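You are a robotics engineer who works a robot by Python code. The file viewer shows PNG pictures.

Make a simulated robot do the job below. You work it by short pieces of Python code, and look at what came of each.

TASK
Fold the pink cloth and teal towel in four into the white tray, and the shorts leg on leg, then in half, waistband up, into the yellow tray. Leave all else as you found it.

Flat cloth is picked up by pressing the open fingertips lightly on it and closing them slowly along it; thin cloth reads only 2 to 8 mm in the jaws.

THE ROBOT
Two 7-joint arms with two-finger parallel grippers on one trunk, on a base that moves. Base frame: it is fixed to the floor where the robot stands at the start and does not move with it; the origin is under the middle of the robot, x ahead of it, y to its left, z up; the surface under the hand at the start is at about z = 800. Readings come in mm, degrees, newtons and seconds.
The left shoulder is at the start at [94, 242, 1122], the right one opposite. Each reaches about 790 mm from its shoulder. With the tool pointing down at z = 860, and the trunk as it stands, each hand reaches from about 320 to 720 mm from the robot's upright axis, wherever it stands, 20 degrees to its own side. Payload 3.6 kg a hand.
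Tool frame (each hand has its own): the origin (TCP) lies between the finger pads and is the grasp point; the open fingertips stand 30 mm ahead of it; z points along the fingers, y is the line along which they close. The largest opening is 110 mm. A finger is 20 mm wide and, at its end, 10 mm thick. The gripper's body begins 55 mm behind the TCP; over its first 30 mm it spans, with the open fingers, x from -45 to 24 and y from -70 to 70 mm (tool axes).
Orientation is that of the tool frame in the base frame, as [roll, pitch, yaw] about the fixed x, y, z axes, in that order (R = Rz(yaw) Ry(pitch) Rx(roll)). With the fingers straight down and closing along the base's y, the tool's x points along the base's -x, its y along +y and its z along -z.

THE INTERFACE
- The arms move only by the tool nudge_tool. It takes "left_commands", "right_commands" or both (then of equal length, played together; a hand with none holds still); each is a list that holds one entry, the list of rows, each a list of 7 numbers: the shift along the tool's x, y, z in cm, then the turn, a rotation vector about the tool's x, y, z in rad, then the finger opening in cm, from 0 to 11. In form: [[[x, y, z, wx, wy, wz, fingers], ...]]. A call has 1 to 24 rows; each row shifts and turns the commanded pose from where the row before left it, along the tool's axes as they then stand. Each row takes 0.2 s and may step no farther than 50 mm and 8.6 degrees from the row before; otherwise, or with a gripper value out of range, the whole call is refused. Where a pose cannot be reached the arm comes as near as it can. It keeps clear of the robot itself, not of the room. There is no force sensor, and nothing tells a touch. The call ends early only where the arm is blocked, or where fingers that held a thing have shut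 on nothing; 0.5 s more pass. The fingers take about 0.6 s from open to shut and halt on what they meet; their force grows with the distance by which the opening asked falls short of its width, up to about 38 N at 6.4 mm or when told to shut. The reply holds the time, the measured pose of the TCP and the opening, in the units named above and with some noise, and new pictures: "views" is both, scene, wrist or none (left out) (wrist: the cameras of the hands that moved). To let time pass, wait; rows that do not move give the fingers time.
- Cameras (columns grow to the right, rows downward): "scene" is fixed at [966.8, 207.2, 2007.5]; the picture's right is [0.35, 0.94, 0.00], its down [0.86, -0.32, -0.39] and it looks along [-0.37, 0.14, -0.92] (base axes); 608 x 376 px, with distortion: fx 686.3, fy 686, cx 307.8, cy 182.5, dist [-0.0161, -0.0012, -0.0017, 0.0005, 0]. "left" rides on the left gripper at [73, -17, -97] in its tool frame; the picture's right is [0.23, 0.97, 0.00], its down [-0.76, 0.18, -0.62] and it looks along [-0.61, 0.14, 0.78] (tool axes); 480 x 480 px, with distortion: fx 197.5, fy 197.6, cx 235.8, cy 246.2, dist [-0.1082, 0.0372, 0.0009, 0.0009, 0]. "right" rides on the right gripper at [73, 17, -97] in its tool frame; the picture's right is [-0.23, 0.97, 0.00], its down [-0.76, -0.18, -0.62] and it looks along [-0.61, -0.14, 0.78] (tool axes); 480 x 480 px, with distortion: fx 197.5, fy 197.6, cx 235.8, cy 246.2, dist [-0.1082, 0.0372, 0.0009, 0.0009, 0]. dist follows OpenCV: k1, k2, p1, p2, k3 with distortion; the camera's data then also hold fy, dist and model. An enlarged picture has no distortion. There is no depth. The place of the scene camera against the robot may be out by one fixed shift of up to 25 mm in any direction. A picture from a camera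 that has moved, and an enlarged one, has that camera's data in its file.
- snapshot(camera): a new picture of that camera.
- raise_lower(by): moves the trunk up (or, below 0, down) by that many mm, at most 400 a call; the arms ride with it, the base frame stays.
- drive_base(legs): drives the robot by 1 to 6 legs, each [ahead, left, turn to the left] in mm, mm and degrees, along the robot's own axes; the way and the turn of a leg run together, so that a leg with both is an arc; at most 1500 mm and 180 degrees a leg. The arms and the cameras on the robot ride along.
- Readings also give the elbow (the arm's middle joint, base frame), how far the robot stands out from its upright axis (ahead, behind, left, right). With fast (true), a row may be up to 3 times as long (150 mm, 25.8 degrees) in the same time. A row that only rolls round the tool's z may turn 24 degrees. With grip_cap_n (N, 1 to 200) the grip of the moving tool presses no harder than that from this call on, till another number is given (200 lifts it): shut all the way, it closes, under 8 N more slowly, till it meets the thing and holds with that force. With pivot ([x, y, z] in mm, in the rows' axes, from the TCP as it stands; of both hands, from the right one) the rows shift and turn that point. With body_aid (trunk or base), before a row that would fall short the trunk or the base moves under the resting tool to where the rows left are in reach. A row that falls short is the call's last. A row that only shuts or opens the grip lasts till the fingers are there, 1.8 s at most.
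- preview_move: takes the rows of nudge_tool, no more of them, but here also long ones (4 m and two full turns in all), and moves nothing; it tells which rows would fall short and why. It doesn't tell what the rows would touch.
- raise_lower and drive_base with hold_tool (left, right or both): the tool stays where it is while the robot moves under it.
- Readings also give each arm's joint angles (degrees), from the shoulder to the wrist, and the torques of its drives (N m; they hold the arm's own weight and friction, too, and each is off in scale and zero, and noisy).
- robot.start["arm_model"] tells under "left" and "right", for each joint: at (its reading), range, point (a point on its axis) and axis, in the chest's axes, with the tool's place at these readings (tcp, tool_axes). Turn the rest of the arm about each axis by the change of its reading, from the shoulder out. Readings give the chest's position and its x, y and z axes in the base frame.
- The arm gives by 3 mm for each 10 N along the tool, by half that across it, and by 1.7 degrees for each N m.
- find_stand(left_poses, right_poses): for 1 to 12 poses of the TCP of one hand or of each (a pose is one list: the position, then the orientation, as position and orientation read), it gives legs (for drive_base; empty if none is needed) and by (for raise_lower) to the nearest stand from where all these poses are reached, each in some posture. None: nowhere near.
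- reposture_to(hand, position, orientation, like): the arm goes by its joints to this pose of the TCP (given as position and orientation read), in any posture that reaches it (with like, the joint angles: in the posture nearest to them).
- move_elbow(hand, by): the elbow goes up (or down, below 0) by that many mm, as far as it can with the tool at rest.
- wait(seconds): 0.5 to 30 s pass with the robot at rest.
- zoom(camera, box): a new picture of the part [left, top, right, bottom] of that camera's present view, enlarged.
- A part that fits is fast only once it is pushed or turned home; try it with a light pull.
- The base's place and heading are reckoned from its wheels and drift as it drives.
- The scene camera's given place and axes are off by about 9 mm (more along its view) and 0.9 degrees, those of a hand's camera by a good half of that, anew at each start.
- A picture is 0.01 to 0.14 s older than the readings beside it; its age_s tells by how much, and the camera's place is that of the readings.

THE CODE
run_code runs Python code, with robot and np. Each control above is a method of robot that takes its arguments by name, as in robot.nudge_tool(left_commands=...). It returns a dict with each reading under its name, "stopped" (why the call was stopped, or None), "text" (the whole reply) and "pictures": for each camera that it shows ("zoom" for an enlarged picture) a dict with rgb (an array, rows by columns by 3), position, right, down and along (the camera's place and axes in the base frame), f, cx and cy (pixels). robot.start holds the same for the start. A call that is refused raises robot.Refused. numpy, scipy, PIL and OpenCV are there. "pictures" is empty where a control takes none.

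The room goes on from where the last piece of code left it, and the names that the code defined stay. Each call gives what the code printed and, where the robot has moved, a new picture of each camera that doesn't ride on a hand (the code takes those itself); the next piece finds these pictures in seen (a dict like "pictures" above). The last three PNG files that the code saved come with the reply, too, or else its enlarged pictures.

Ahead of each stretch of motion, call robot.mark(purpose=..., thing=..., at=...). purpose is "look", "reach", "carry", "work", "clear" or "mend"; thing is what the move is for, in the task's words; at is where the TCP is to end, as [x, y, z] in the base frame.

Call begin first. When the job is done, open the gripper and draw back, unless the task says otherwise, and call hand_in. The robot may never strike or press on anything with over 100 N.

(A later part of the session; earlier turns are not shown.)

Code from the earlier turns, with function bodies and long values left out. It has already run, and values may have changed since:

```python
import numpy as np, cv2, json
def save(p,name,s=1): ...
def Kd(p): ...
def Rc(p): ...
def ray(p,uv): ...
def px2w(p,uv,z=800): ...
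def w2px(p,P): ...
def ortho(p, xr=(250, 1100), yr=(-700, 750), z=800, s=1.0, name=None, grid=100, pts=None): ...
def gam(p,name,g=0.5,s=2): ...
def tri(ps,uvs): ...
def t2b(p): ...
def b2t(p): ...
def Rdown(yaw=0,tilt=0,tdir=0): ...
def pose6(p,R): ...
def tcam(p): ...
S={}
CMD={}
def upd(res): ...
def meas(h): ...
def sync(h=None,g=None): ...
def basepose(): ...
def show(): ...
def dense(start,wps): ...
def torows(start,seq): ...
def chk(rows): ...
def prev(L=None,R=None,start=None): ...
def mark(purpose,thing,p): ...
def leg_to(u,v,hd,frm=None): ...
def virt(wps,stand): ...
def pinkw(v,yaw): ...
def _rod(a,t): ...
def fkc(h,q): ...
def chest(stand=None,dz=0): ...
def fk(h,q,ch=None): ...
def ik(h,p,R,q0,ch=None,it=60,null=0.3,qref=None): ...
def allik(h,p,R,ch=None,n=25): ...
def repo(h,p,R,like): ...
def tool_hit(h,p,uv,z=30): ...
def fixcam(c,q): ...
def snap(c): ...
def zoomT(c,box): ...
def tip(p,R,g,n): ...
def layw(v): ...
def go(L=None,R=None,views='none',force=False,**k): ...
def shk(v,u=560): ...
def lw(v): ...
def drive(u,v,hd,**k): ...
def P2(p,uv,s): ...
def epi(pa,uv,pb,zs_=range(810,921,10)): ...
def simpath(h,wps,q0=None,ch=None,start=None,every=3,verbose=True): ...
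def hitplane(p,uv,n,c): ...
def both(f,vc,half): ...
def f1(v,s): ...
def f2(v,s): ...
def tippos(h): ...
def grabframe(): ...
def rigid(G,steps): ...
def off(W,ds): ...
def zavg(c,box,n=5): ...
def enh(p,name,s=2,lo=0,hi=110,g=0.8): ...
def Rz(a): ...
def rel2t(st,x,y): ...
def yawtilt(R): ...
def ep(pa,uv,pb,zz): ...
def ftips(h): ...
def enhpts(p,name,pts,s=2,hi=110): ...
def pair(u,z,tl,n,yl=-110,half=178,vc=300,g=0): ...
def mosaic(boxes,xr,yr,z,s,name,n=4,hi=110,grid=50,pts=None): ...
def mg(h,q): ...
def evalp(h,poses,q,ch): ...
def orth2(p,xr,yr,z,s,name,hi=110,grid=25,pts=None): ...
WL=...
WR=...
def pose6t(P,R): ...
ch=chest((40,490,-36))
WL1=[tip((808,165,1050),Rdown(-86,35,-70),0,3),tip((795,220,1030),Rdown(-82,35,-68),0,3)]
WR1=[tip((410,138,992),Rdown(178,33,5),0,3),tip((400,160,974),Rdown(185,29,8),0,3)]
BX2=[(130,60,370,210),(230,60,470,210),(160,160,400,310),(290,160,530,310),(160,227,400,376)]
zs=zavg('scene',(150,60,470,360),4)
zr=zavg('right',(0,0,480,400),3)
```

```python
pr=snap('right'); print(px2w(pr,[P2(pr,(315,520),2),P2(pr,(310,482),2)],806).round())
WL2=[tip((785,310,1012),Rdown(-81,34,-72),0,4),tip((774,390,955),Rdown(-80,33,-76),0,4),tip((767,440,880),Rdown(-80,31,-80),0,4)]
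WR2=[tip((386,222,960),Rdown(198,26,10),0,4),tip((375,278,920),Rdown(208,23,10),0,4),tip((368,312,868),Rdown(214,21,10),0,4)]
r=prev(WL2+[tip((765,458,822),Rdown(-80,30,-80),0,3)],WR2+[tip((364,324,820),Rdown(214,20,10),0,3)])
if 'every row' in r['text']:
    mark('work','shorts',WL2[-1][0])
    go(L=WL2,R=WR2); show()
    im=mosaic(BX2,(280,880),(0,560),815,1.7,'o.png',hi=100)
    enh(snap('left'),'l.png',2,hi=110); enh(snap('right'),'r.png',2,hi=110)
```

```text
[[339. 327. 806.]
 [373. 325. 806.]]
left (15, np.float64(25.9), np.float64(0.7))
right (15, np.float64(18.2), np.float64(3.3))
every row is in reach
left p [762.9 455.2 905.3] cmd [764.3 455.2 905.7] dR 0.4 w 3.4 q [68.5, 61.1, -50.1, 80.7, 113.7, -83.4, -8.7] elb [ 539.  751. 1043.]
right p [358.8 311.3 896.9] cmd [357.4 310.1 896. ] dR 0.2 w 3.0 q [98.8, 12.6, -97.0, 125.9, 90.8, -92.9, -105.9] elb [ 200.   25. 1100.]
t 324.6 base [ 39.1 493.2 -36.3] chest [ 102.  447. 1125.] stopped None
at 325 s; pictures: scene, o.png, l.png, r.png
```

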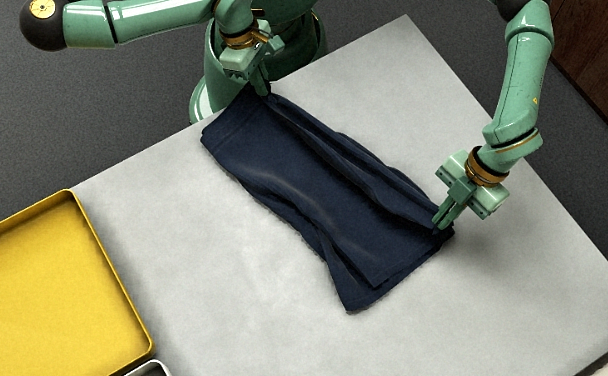

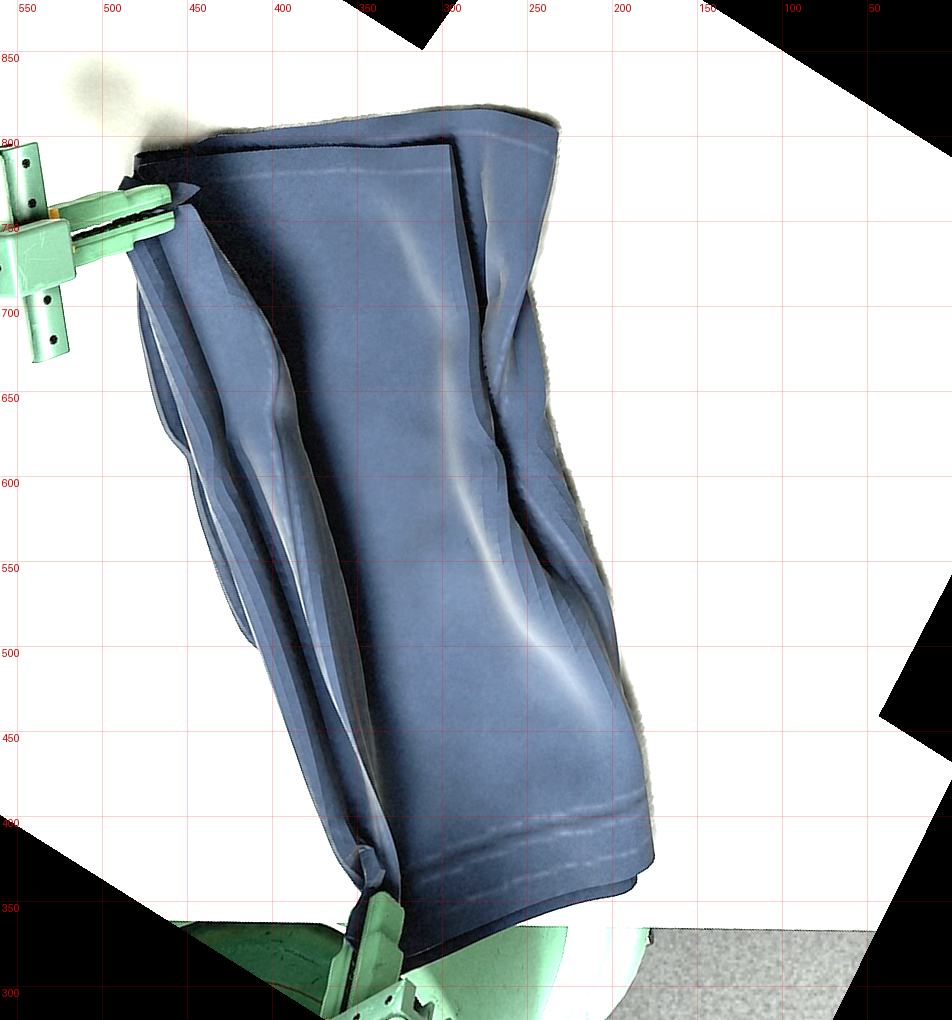

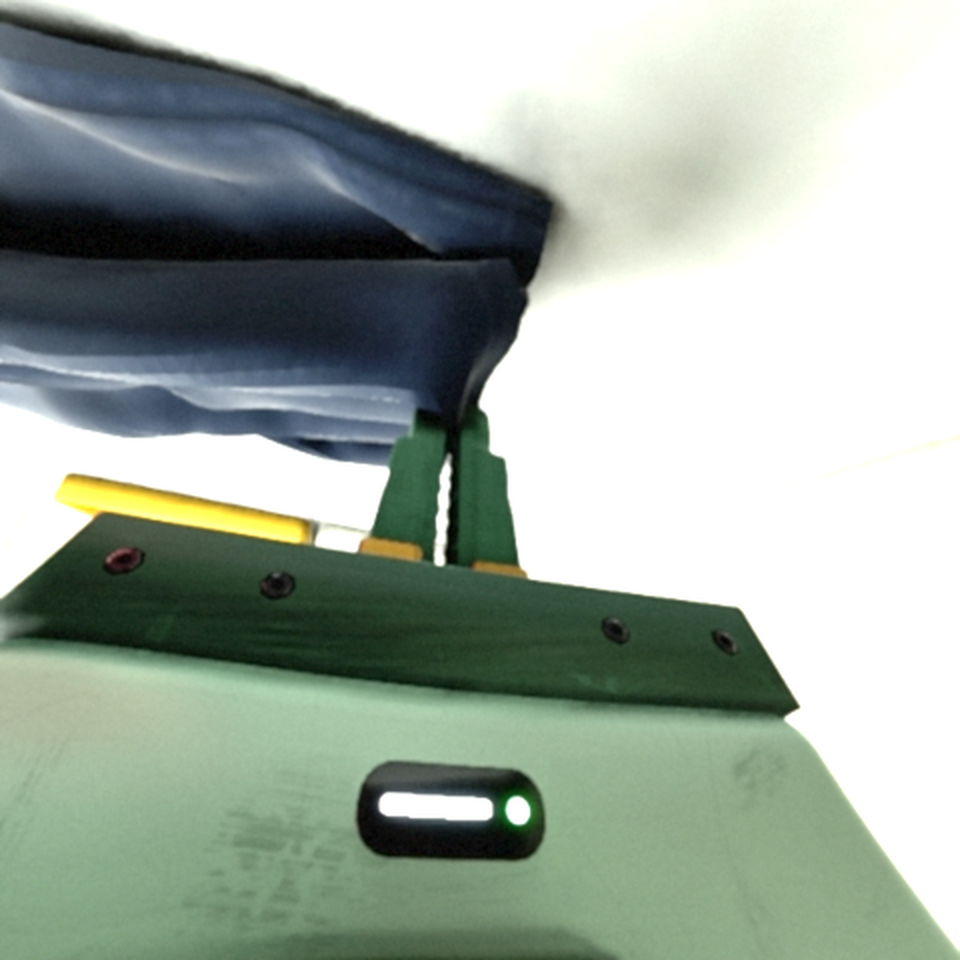

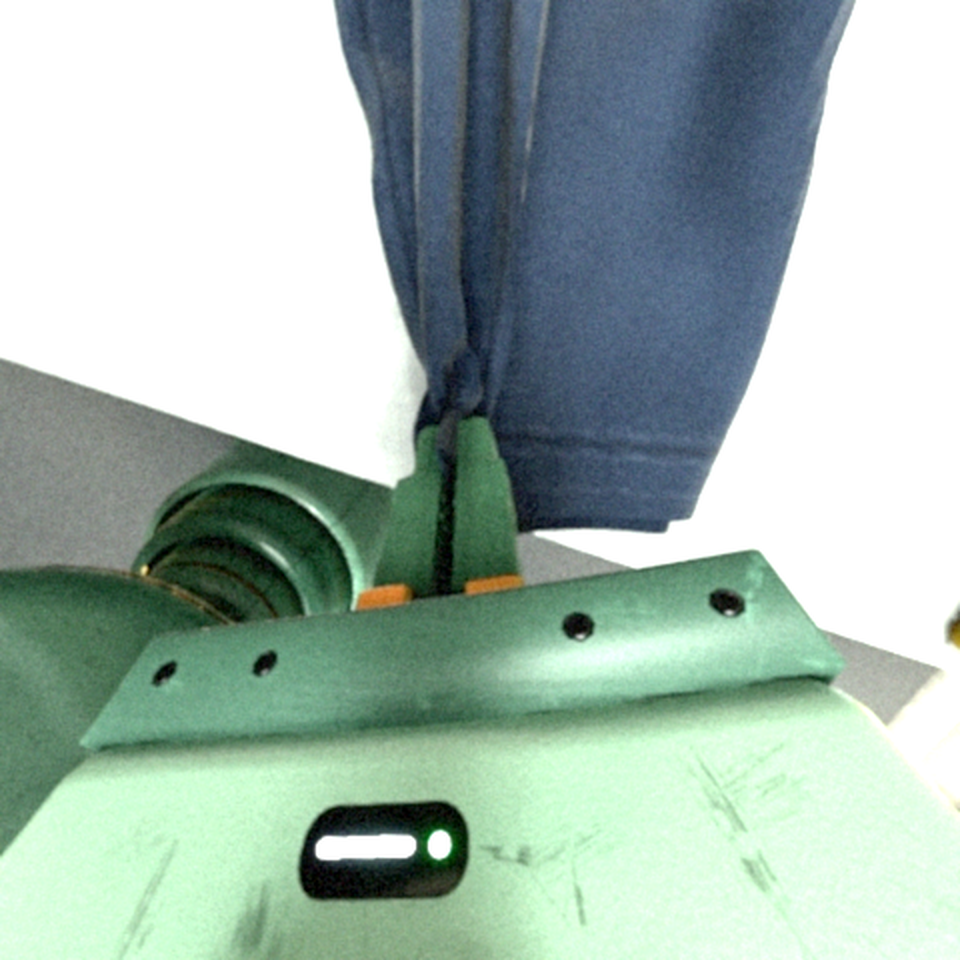

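```python
WL3=[tip((776,370,965),Rdown(-80,33,-76),0,4),tip((787,285,1022),Rdown(-81,34,-72),0,4),tip((796,222,1030),Rdown(-82,35,-68),0,3)]
WR3=[tip((377,268,922),Rdown(208,23,10),0,4),tip((388,212,960),Rdown(198,26,10),0,4),tip((397,172,968),Rdown(190,28,8),0,3)]
mark('mend','shorts',WL3[-1][0])
go(L=WL3,R=WR3); show()
im=mosaic(BX2,(280,880),(0,560),806,1.7,'o.png',hi=100)
zs=zavg('scene',(270,220,430,340),4); enh(zs,'z.png',1.6,hi=100)
enh(snap('left'),'l.png',2,hi=110)
```

```text
left p [ 789.1  237.7 1054.5] cmd [ 789.6  238.  1054.6] dR 0.4 w 3.4 q [98.5, 23.9, -54.7, 45.9, 99.8, -92.3, -1.9] elb [ 560.  540. 1120.]
right p [383.2 170.  995. ] cmd [383.1 170.  994.5] dR 0.4 w 3.0 q [105.6, 36.6, -85.4, 124.0, 102.3, -87.9, -111.1] elb [  93.  -49. 1140.]
t 327.4 base [ 39.1 493.2 -36.3] chest [ 102.  447. 1125.] stopped None
at 329 s; pictures: scene, o.png, z.png, l.png
```

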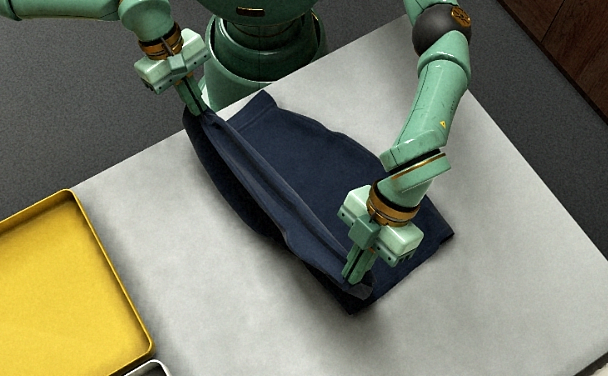

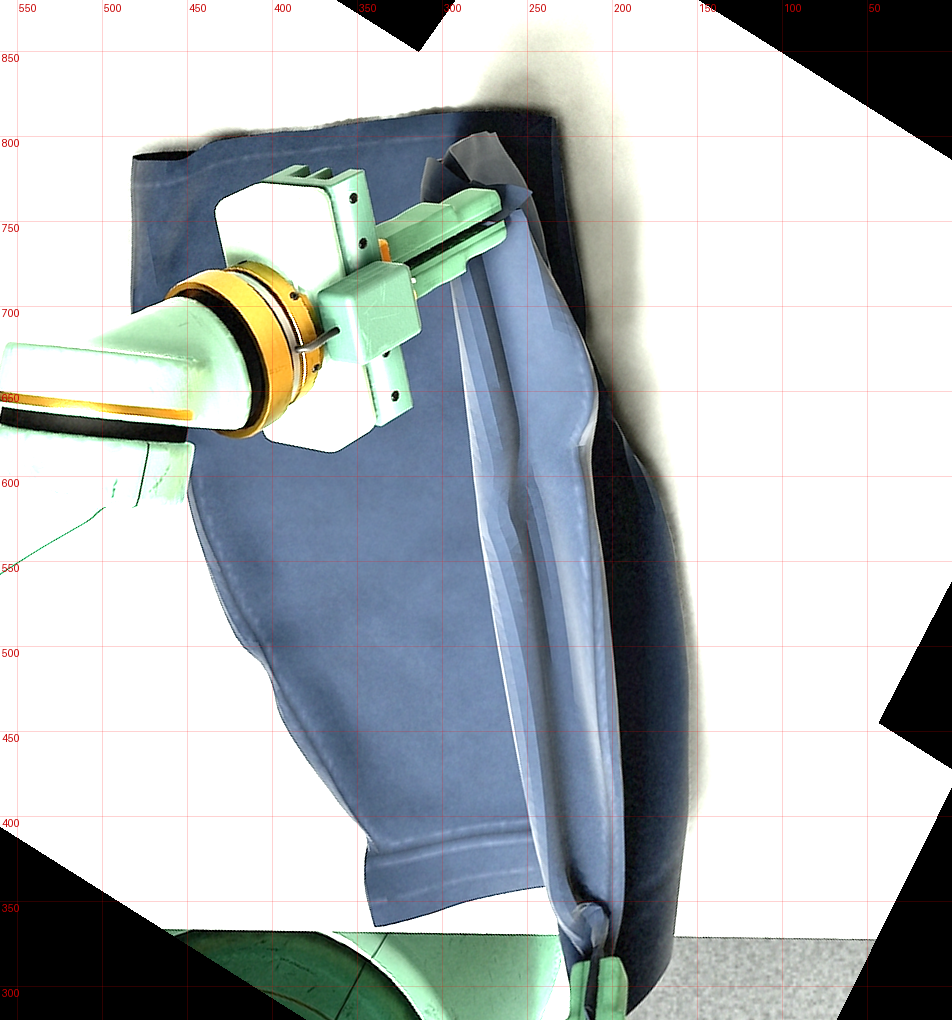

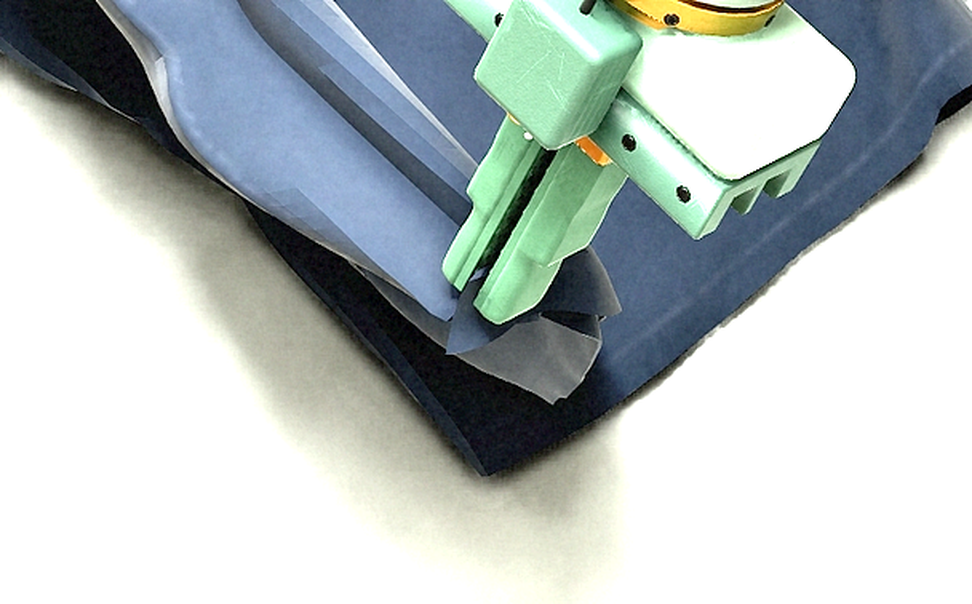

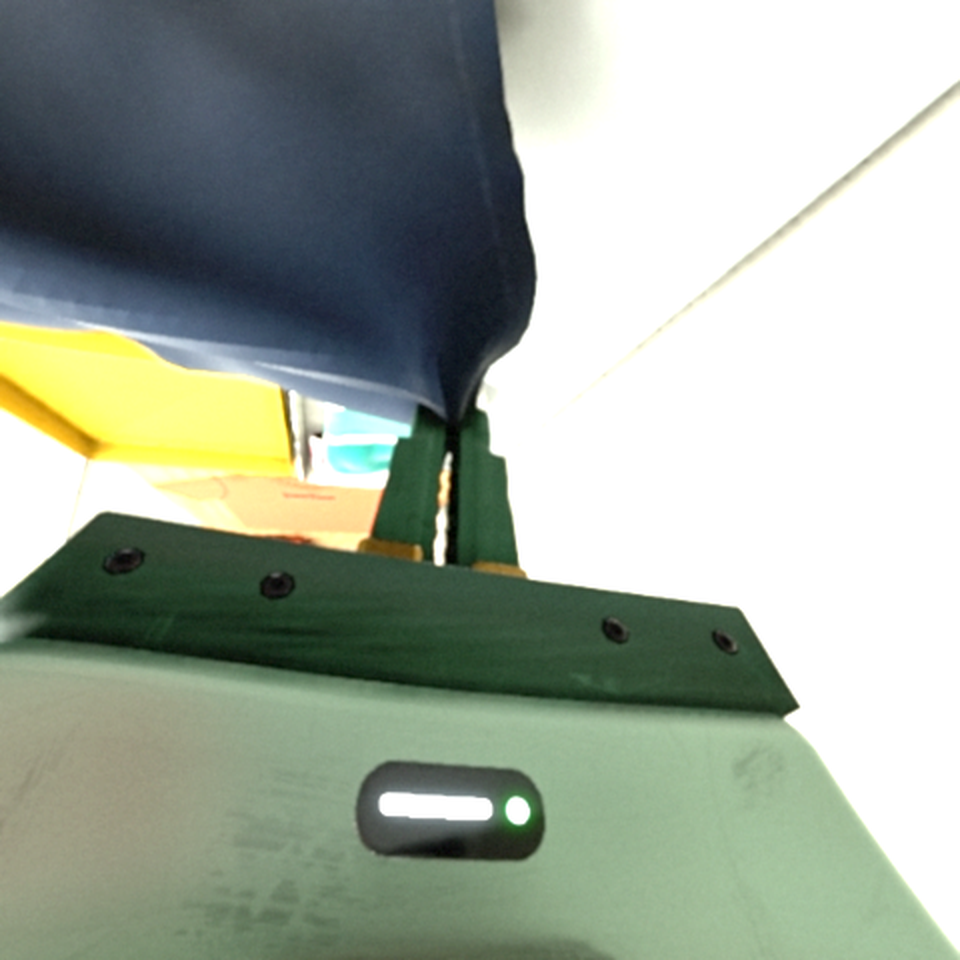

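```python
mark('mend','shorts',(792,222,1070))
go(L=[tip((800,206,1046),Rdown(-82,35,-68),0,3)],R=[tip((397,170,970),Rdown(190,28,8),0,3)]); show()
zs=zavg('scene',(270,220,430,340),6); enh(zs,'z.png',1.6,hi=70)
zl=zavg('left',(0,0,480,300),3); enh(zl,'l.png',2,hi=110)
orth2(zs,(660,860),(140,340),808,4,'o.png',hi=70)
```

```text
left p [ 793.2  221.6 1070.1] cmd [ 793.6  222.  1070.6] dR 0.5 w 3.4 q [102.7, 18.1, -54.2, 34.7, 99.3, -92.2, -6.5] elb [ 549.  510. 1141.]
right p [384.1 168.1 996.6] cmd [383.1 168.  996.5] dR 0.4 w 3.0 q [105.7, 36.7, -85.2, 123.8, 102.5, -87.9, -111.5] elb [  92.  -49. 1141.]
t 329.8 base [ 39.1 493.2 -36.3] chest [ 102.  446. 1125.] stopped None
at 331 s; pictures: scene, z.png, l.png, o.png
```

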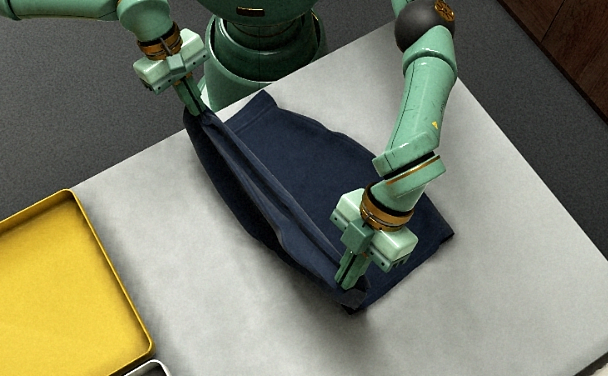

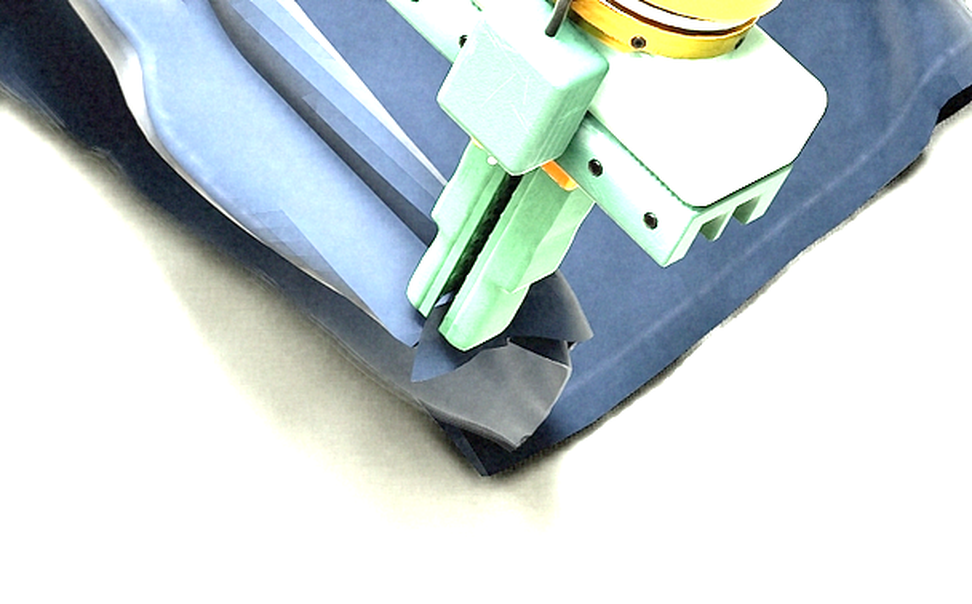

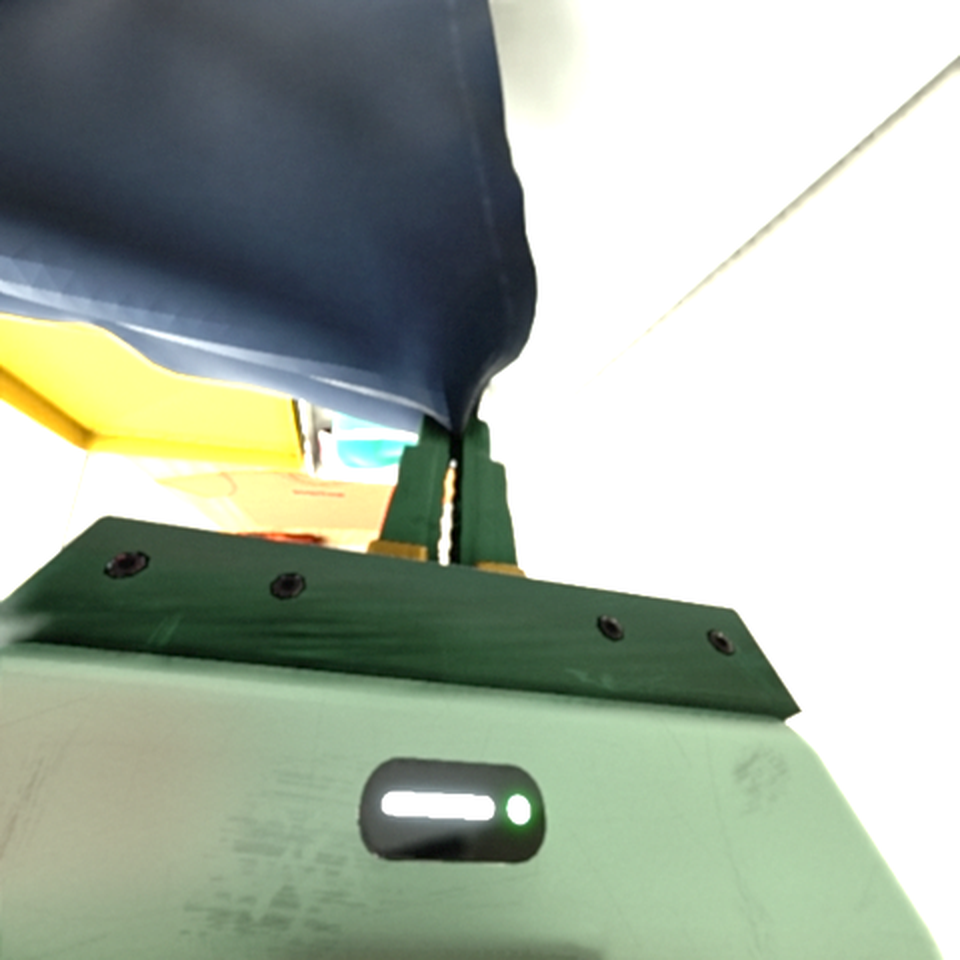

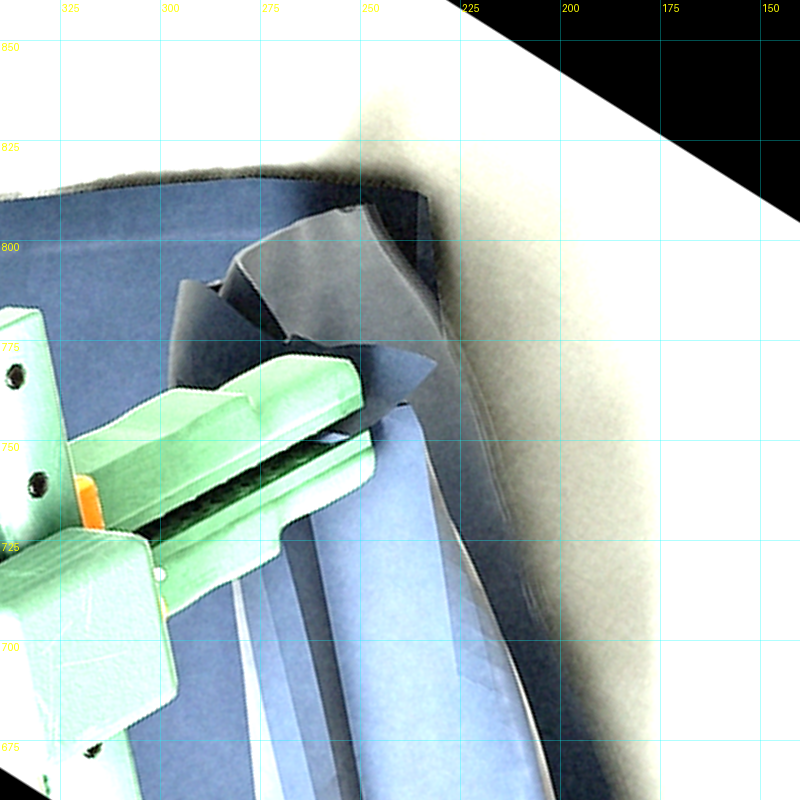

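```python
WL4=[tip((799,222,1022),Rdown(-82,35,-70),0,2),tip((788,302,950),Rdown(-81,34,-74),0,4),tip((778,374,880),Rdown(-80,32,-78),0,4)]
WR4=[tip((395,180,962),Rdown(193,27,8),0,2),tip((383,230,922),Rdown(204,24,10),0,4),tip((373,276,880),Rdown(212,22,10),0,4)]
mark('work','shorts',WL4[-1][0])
go(L=WL4,R=WR4); show()
im=mosaic(BX2,(280,880),(0,560),815,1.7,'o.png',hi=100)
enh(snap('left'),'l.png',2,hi=110); enh(snap('right'),'r.png',2,hi=110)
```

```text
left p [774.4 388.5 906.5] cmd [774.7 389.6 905.4] dR 0.6 w 3.4 q [73.5, 50.6, -51.8, 73.4, 107.4, -83.2, -6.5] elb [ 554.  695. 1033.]
right p [363.1 274.2 908.6] cmd [361.9 274.  907.8] dR 0.3 w 3.0 q [99.4, 19.4, -95.0, 127.1, 91.6, -91.7, -110.0] elb [ 1.730e+02 -1.000e+00  1.104e+03]
t 333.2 base [ 39.1 493.2 -36.3] chest [ 102.  446. 1124.] stopped None
at 333 s; pictures: scene, o.png, l.png, r.png
```

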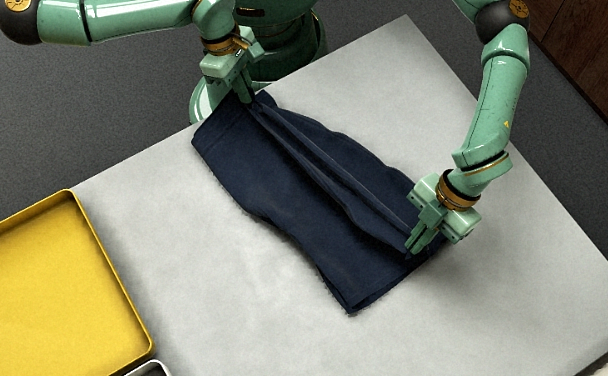

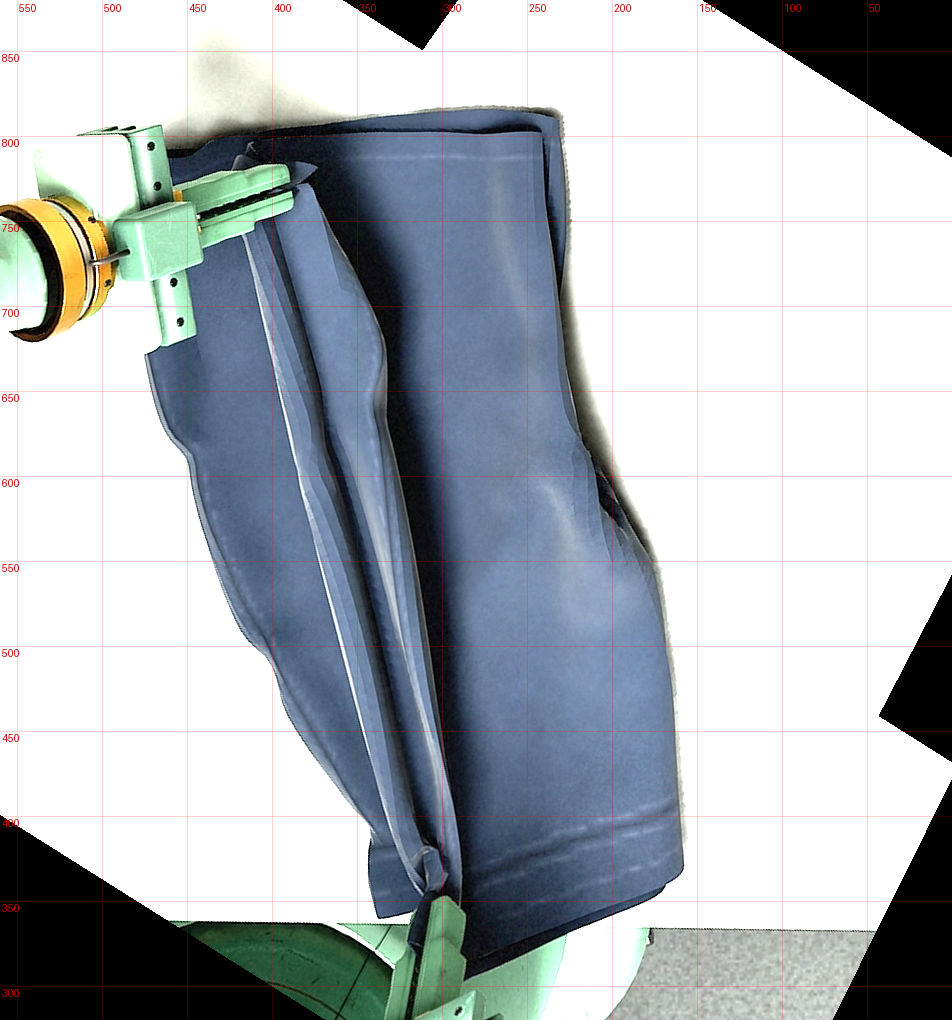

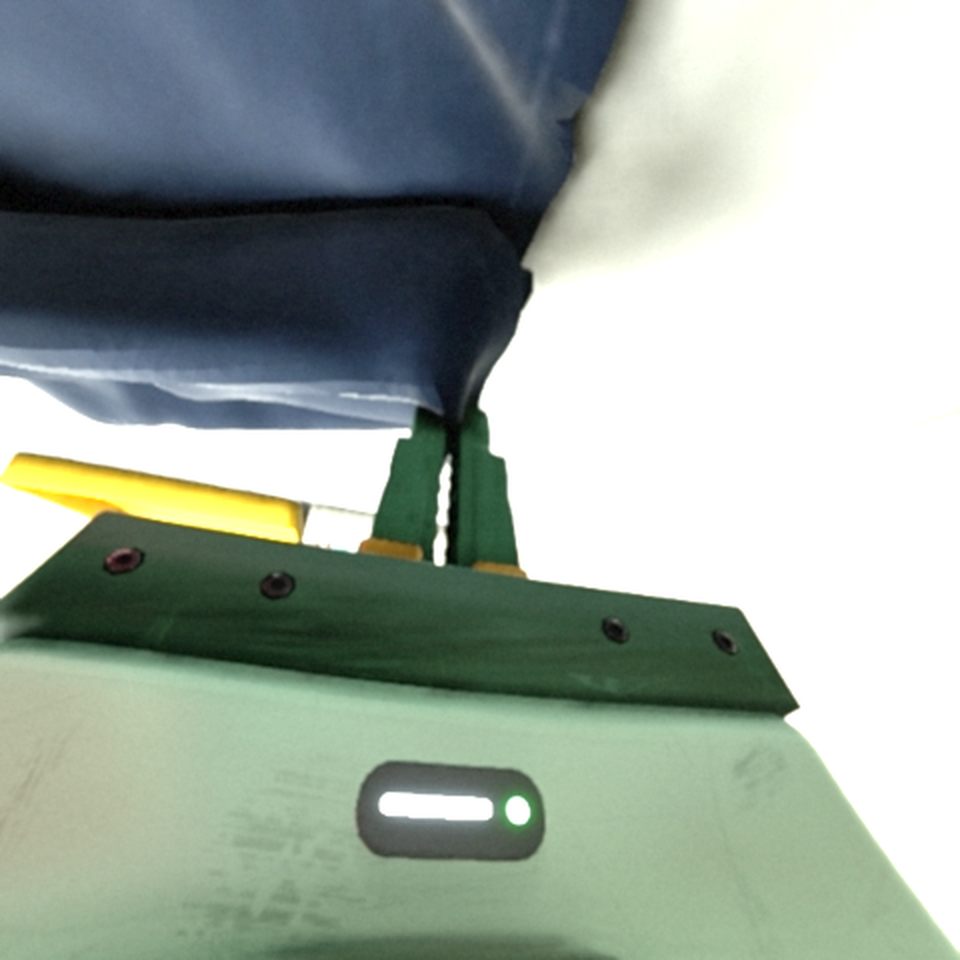

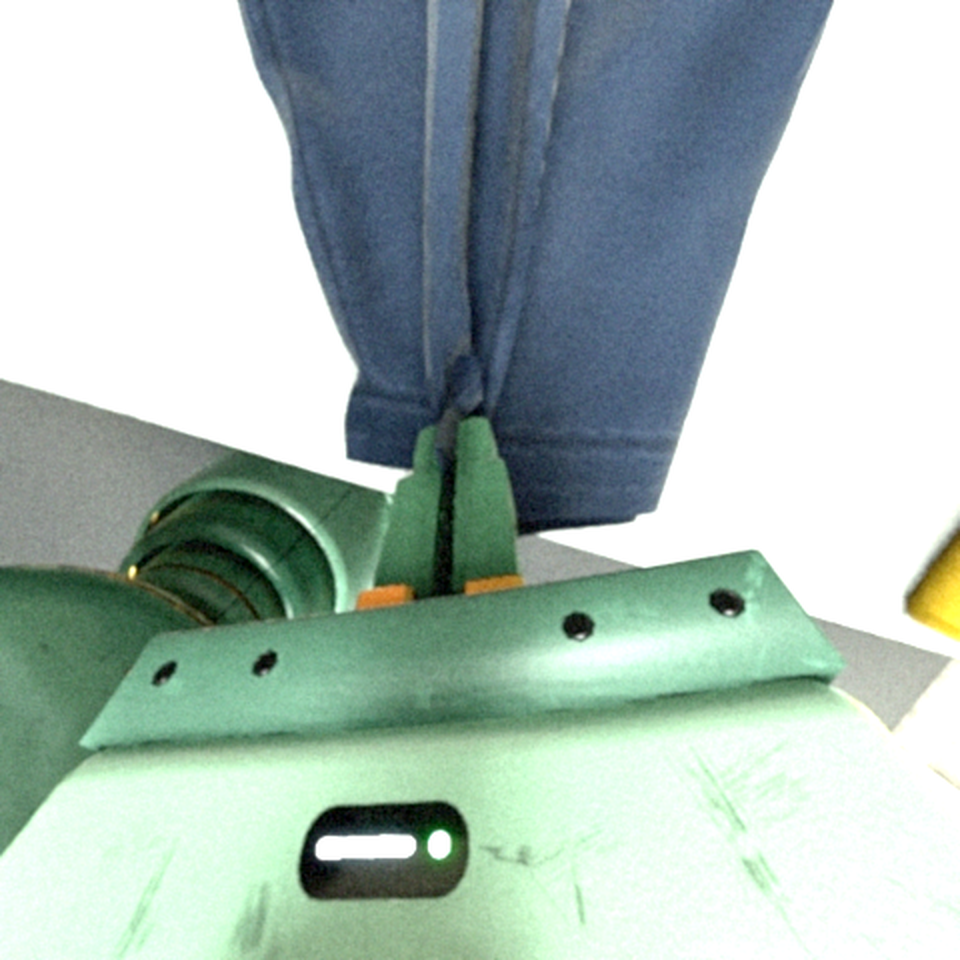

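```python
WL5=[tip((770,420,845),Rdown(-80,33,-78),0,3),tip((764,458,820),Rdown(-80,35,-78),0,3)]
WR5=[tip((369,303,848),Rdown(214,21,10),0,3),tip((368,322,820),Rdown(215,20,10),0,3)]
mark('work','shorts',WL5[-1][0])
go(L=WL5,R=WR5); show()
im=mosaic(BX2,(280,880),(0,560),815,1.7,'o.png',hi=100)
enh(snap('left'),'l.png',2,hi=110); enh(snap('right'),'r.png',2,hi=110)
```

```text
left p [759.6 472.9 846. ] cmd [760.4 474.8 844.6] dR 0.5 w 3.4 q [56.4, 63.1, -46.7, 80.8, 111.1, -68.8, -20.6] elb [ 520.  772. 1021.]
right p [359.1 320.2 848.3] cmd [357.9 320.2 848.2] dR 0.3 w 3.4 q [91.6, 10.6, -100.7, 122.4, 83.1, -92.6, -107.2] elb [ 203.   36. 1060.]
t 335.0 base [ 39.1 493.1 -36.3] chest [ 102.  447. 1126.] stopped None
at 335 s; pictures: scene, o.png, l.png, r.png
```

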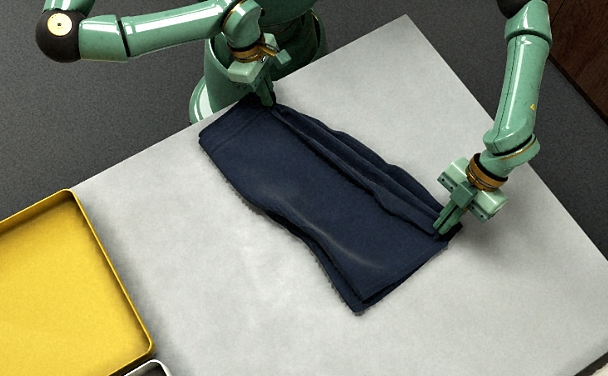

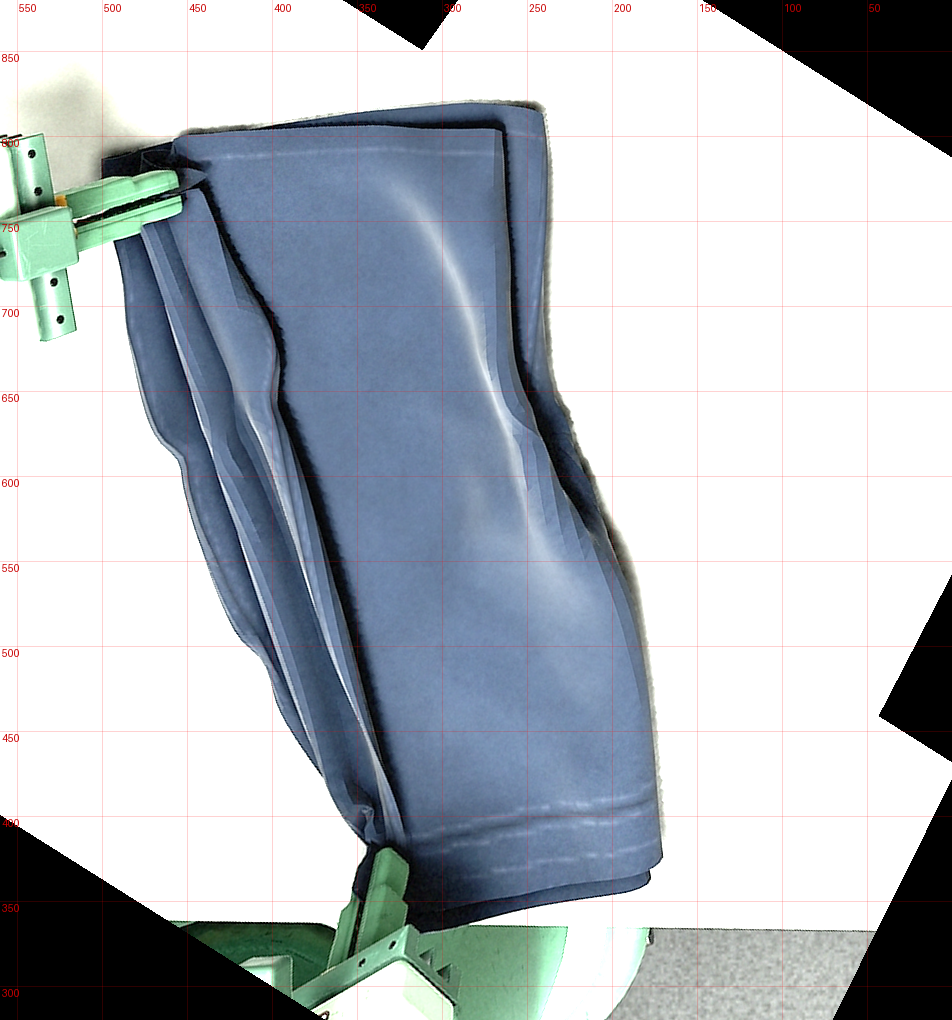

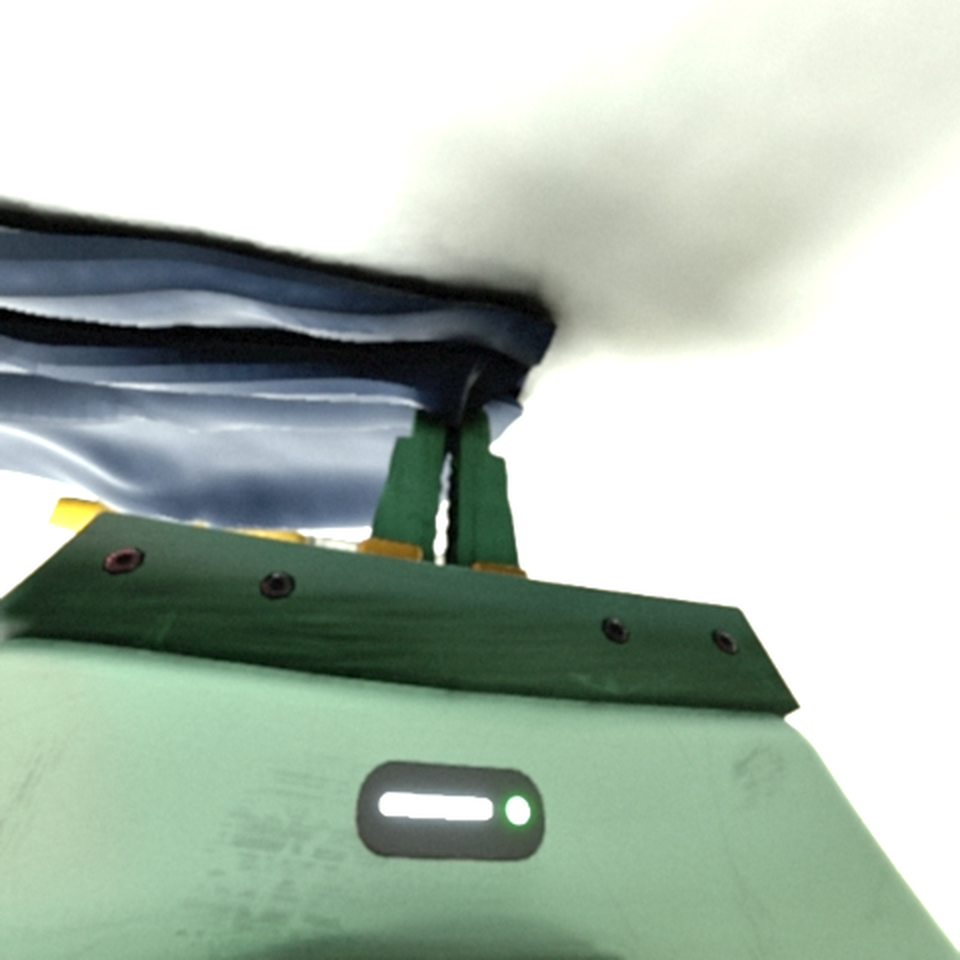

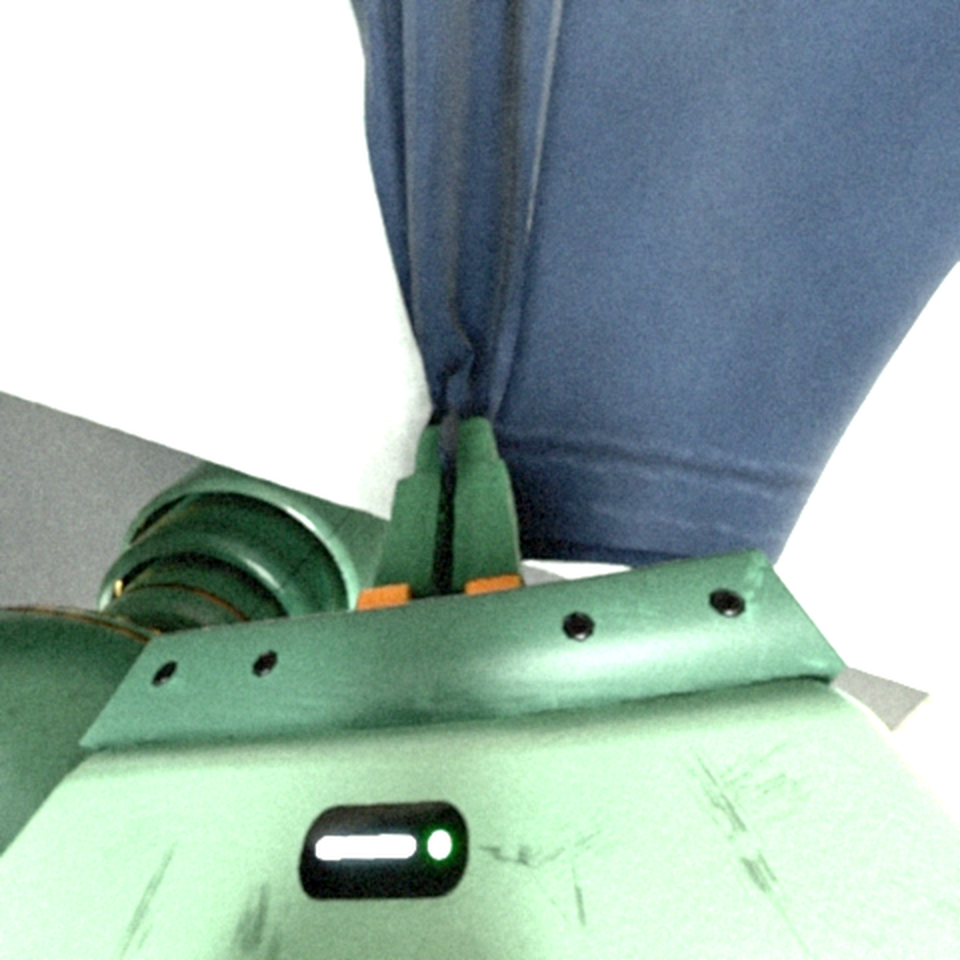

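```python
WL6=[tip((756,452,840),Rdown(-80,56,-78),0,4)]
r=prev(WL6,None)
if 'every row' in r['text']:
    mark('work','shorts',WL6[-1][0])
    go(L=WL6); show()
    zs=zavg('scene',(230,70,490,300),4); enh(zs,'z.png',2,hi=100)
    enh(snap('right'),'r.png',2,hi=110)
```

```text
left (4, np.float64(3.9), np.float64(5.3))
every row is in reach
left p [751.4 475.9 857.1] cmd [750.8 476.3 856.8] dR 0.3 w 3.4 q [38.6, 66.6, -33.7, 84.2, 127.1, -48.9, -46.7] elb [ 493.  807. 1008.]
right p [358.  320.5 848.9] cmd [357.9 320.2 848.2] dR 0.2 w 3.0 q [91.8, 10.6, -100.7, 122.6, 83.6, -92.7, -107.0] elb [ 203.   36. 1061.]
t 336.3 base [ 39.1 493.2 -36.3] chest [ 102.  447. 1125.] stopped None
at 336 s; pictures: scene, z.png, r.png
```

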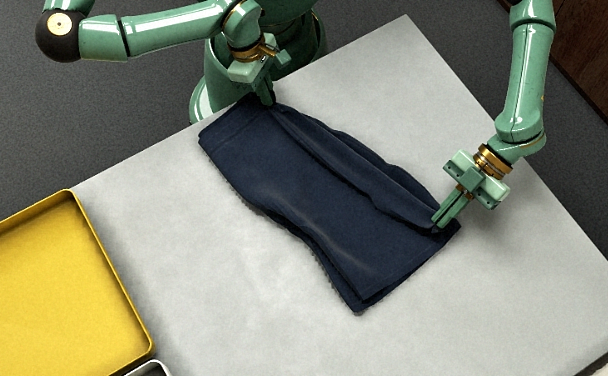

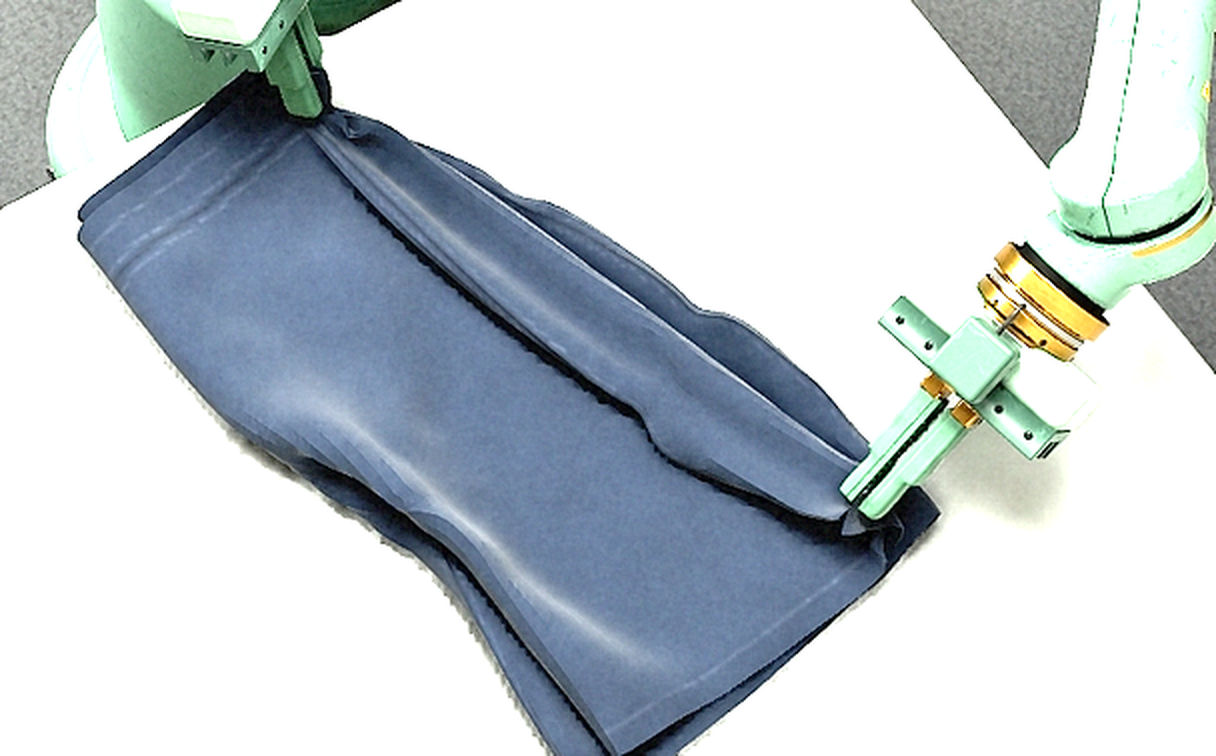

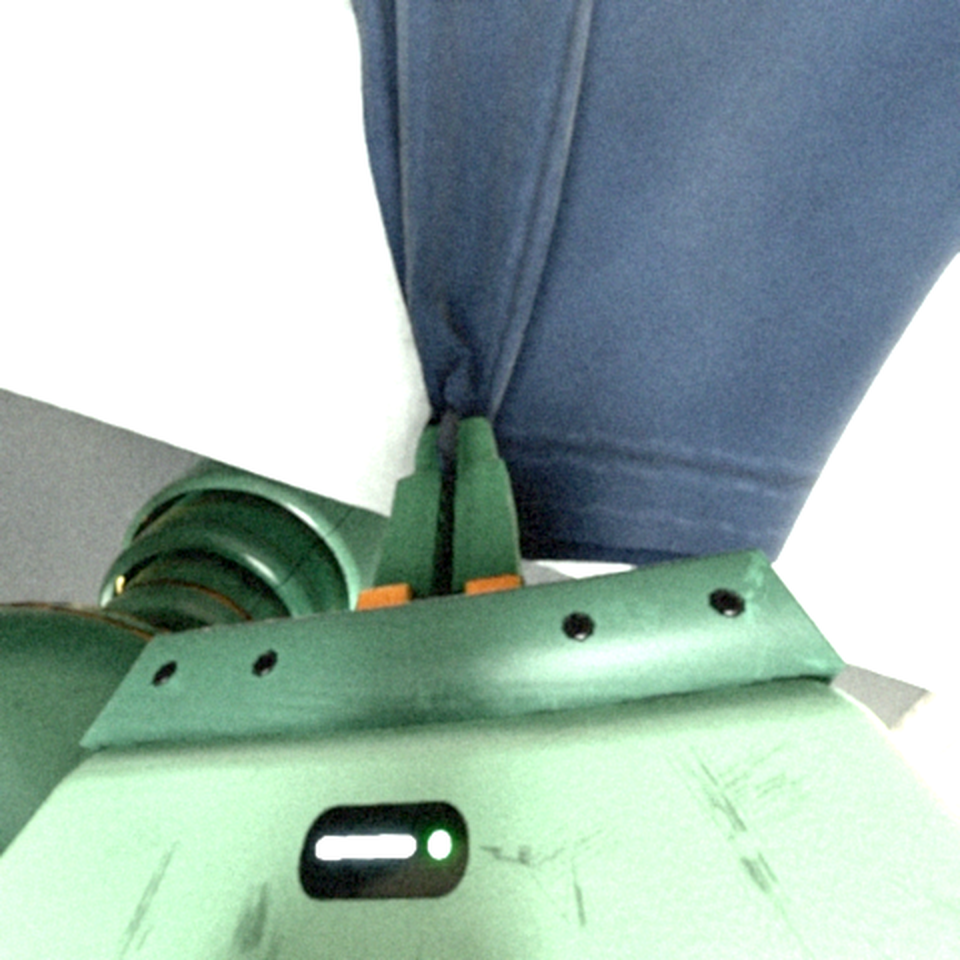

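```python
WL7=[tip((757,456,842),Rdown(-80,56,-78),24,2),tip((752,490,880),Rdown(-80,45,-78),30,3),tip((720,510,930),Rdown(-80,30,-78),36,3)]
WR7=[tip((367,324,822),Rdown(215,20,10),24,2),tip((366,322,872),Rdown(205,17,10),30,3),tip((385,290,935),Rdown(185,15,10),36,3)]
r=prev(WL7,WR7)
if 'every row' in r['text']:
    mark('clear','shorts',WL7[-1][0])
    go(L=WL7,R=WR7); show()
    im=mosaic(BX2,(280,880),(0,560),812,1.7,'o.png',hi=100)
    enh(snap('left'),'l.png',2,hi=110); enh(snap('right'),'r.png',2,hi=110)
```

```text
left (8, np.float64(24.3), np.float64(5.0))
right (8, np.float64(28.7), np.float64(6.7))
every row is in reach
left p [717.6 524.6 955.7] cmd [716.9 524.7 956. ] dR 0.3 w 34.2 q [59.5, 77.7, -40.4, 98.2, 120.6, -84.9, -3.9] elb [ 500.  827. 1080.]
right p [377.1 288.8 964.9] cmd [377.4 288.7 964. ] dR 0.2 w 37.2 q [109.4, 13.4, -91.3, 118.4, 112.2, -94.9, -86.4] elb [ 196.   23. 1161.]
t 338.9 base [ 39.1 493.2 -36.3] chest [ 102.  447. 1125.] stopped None
at 339 s; pictures: scene, o.png, l.png, r.png
```

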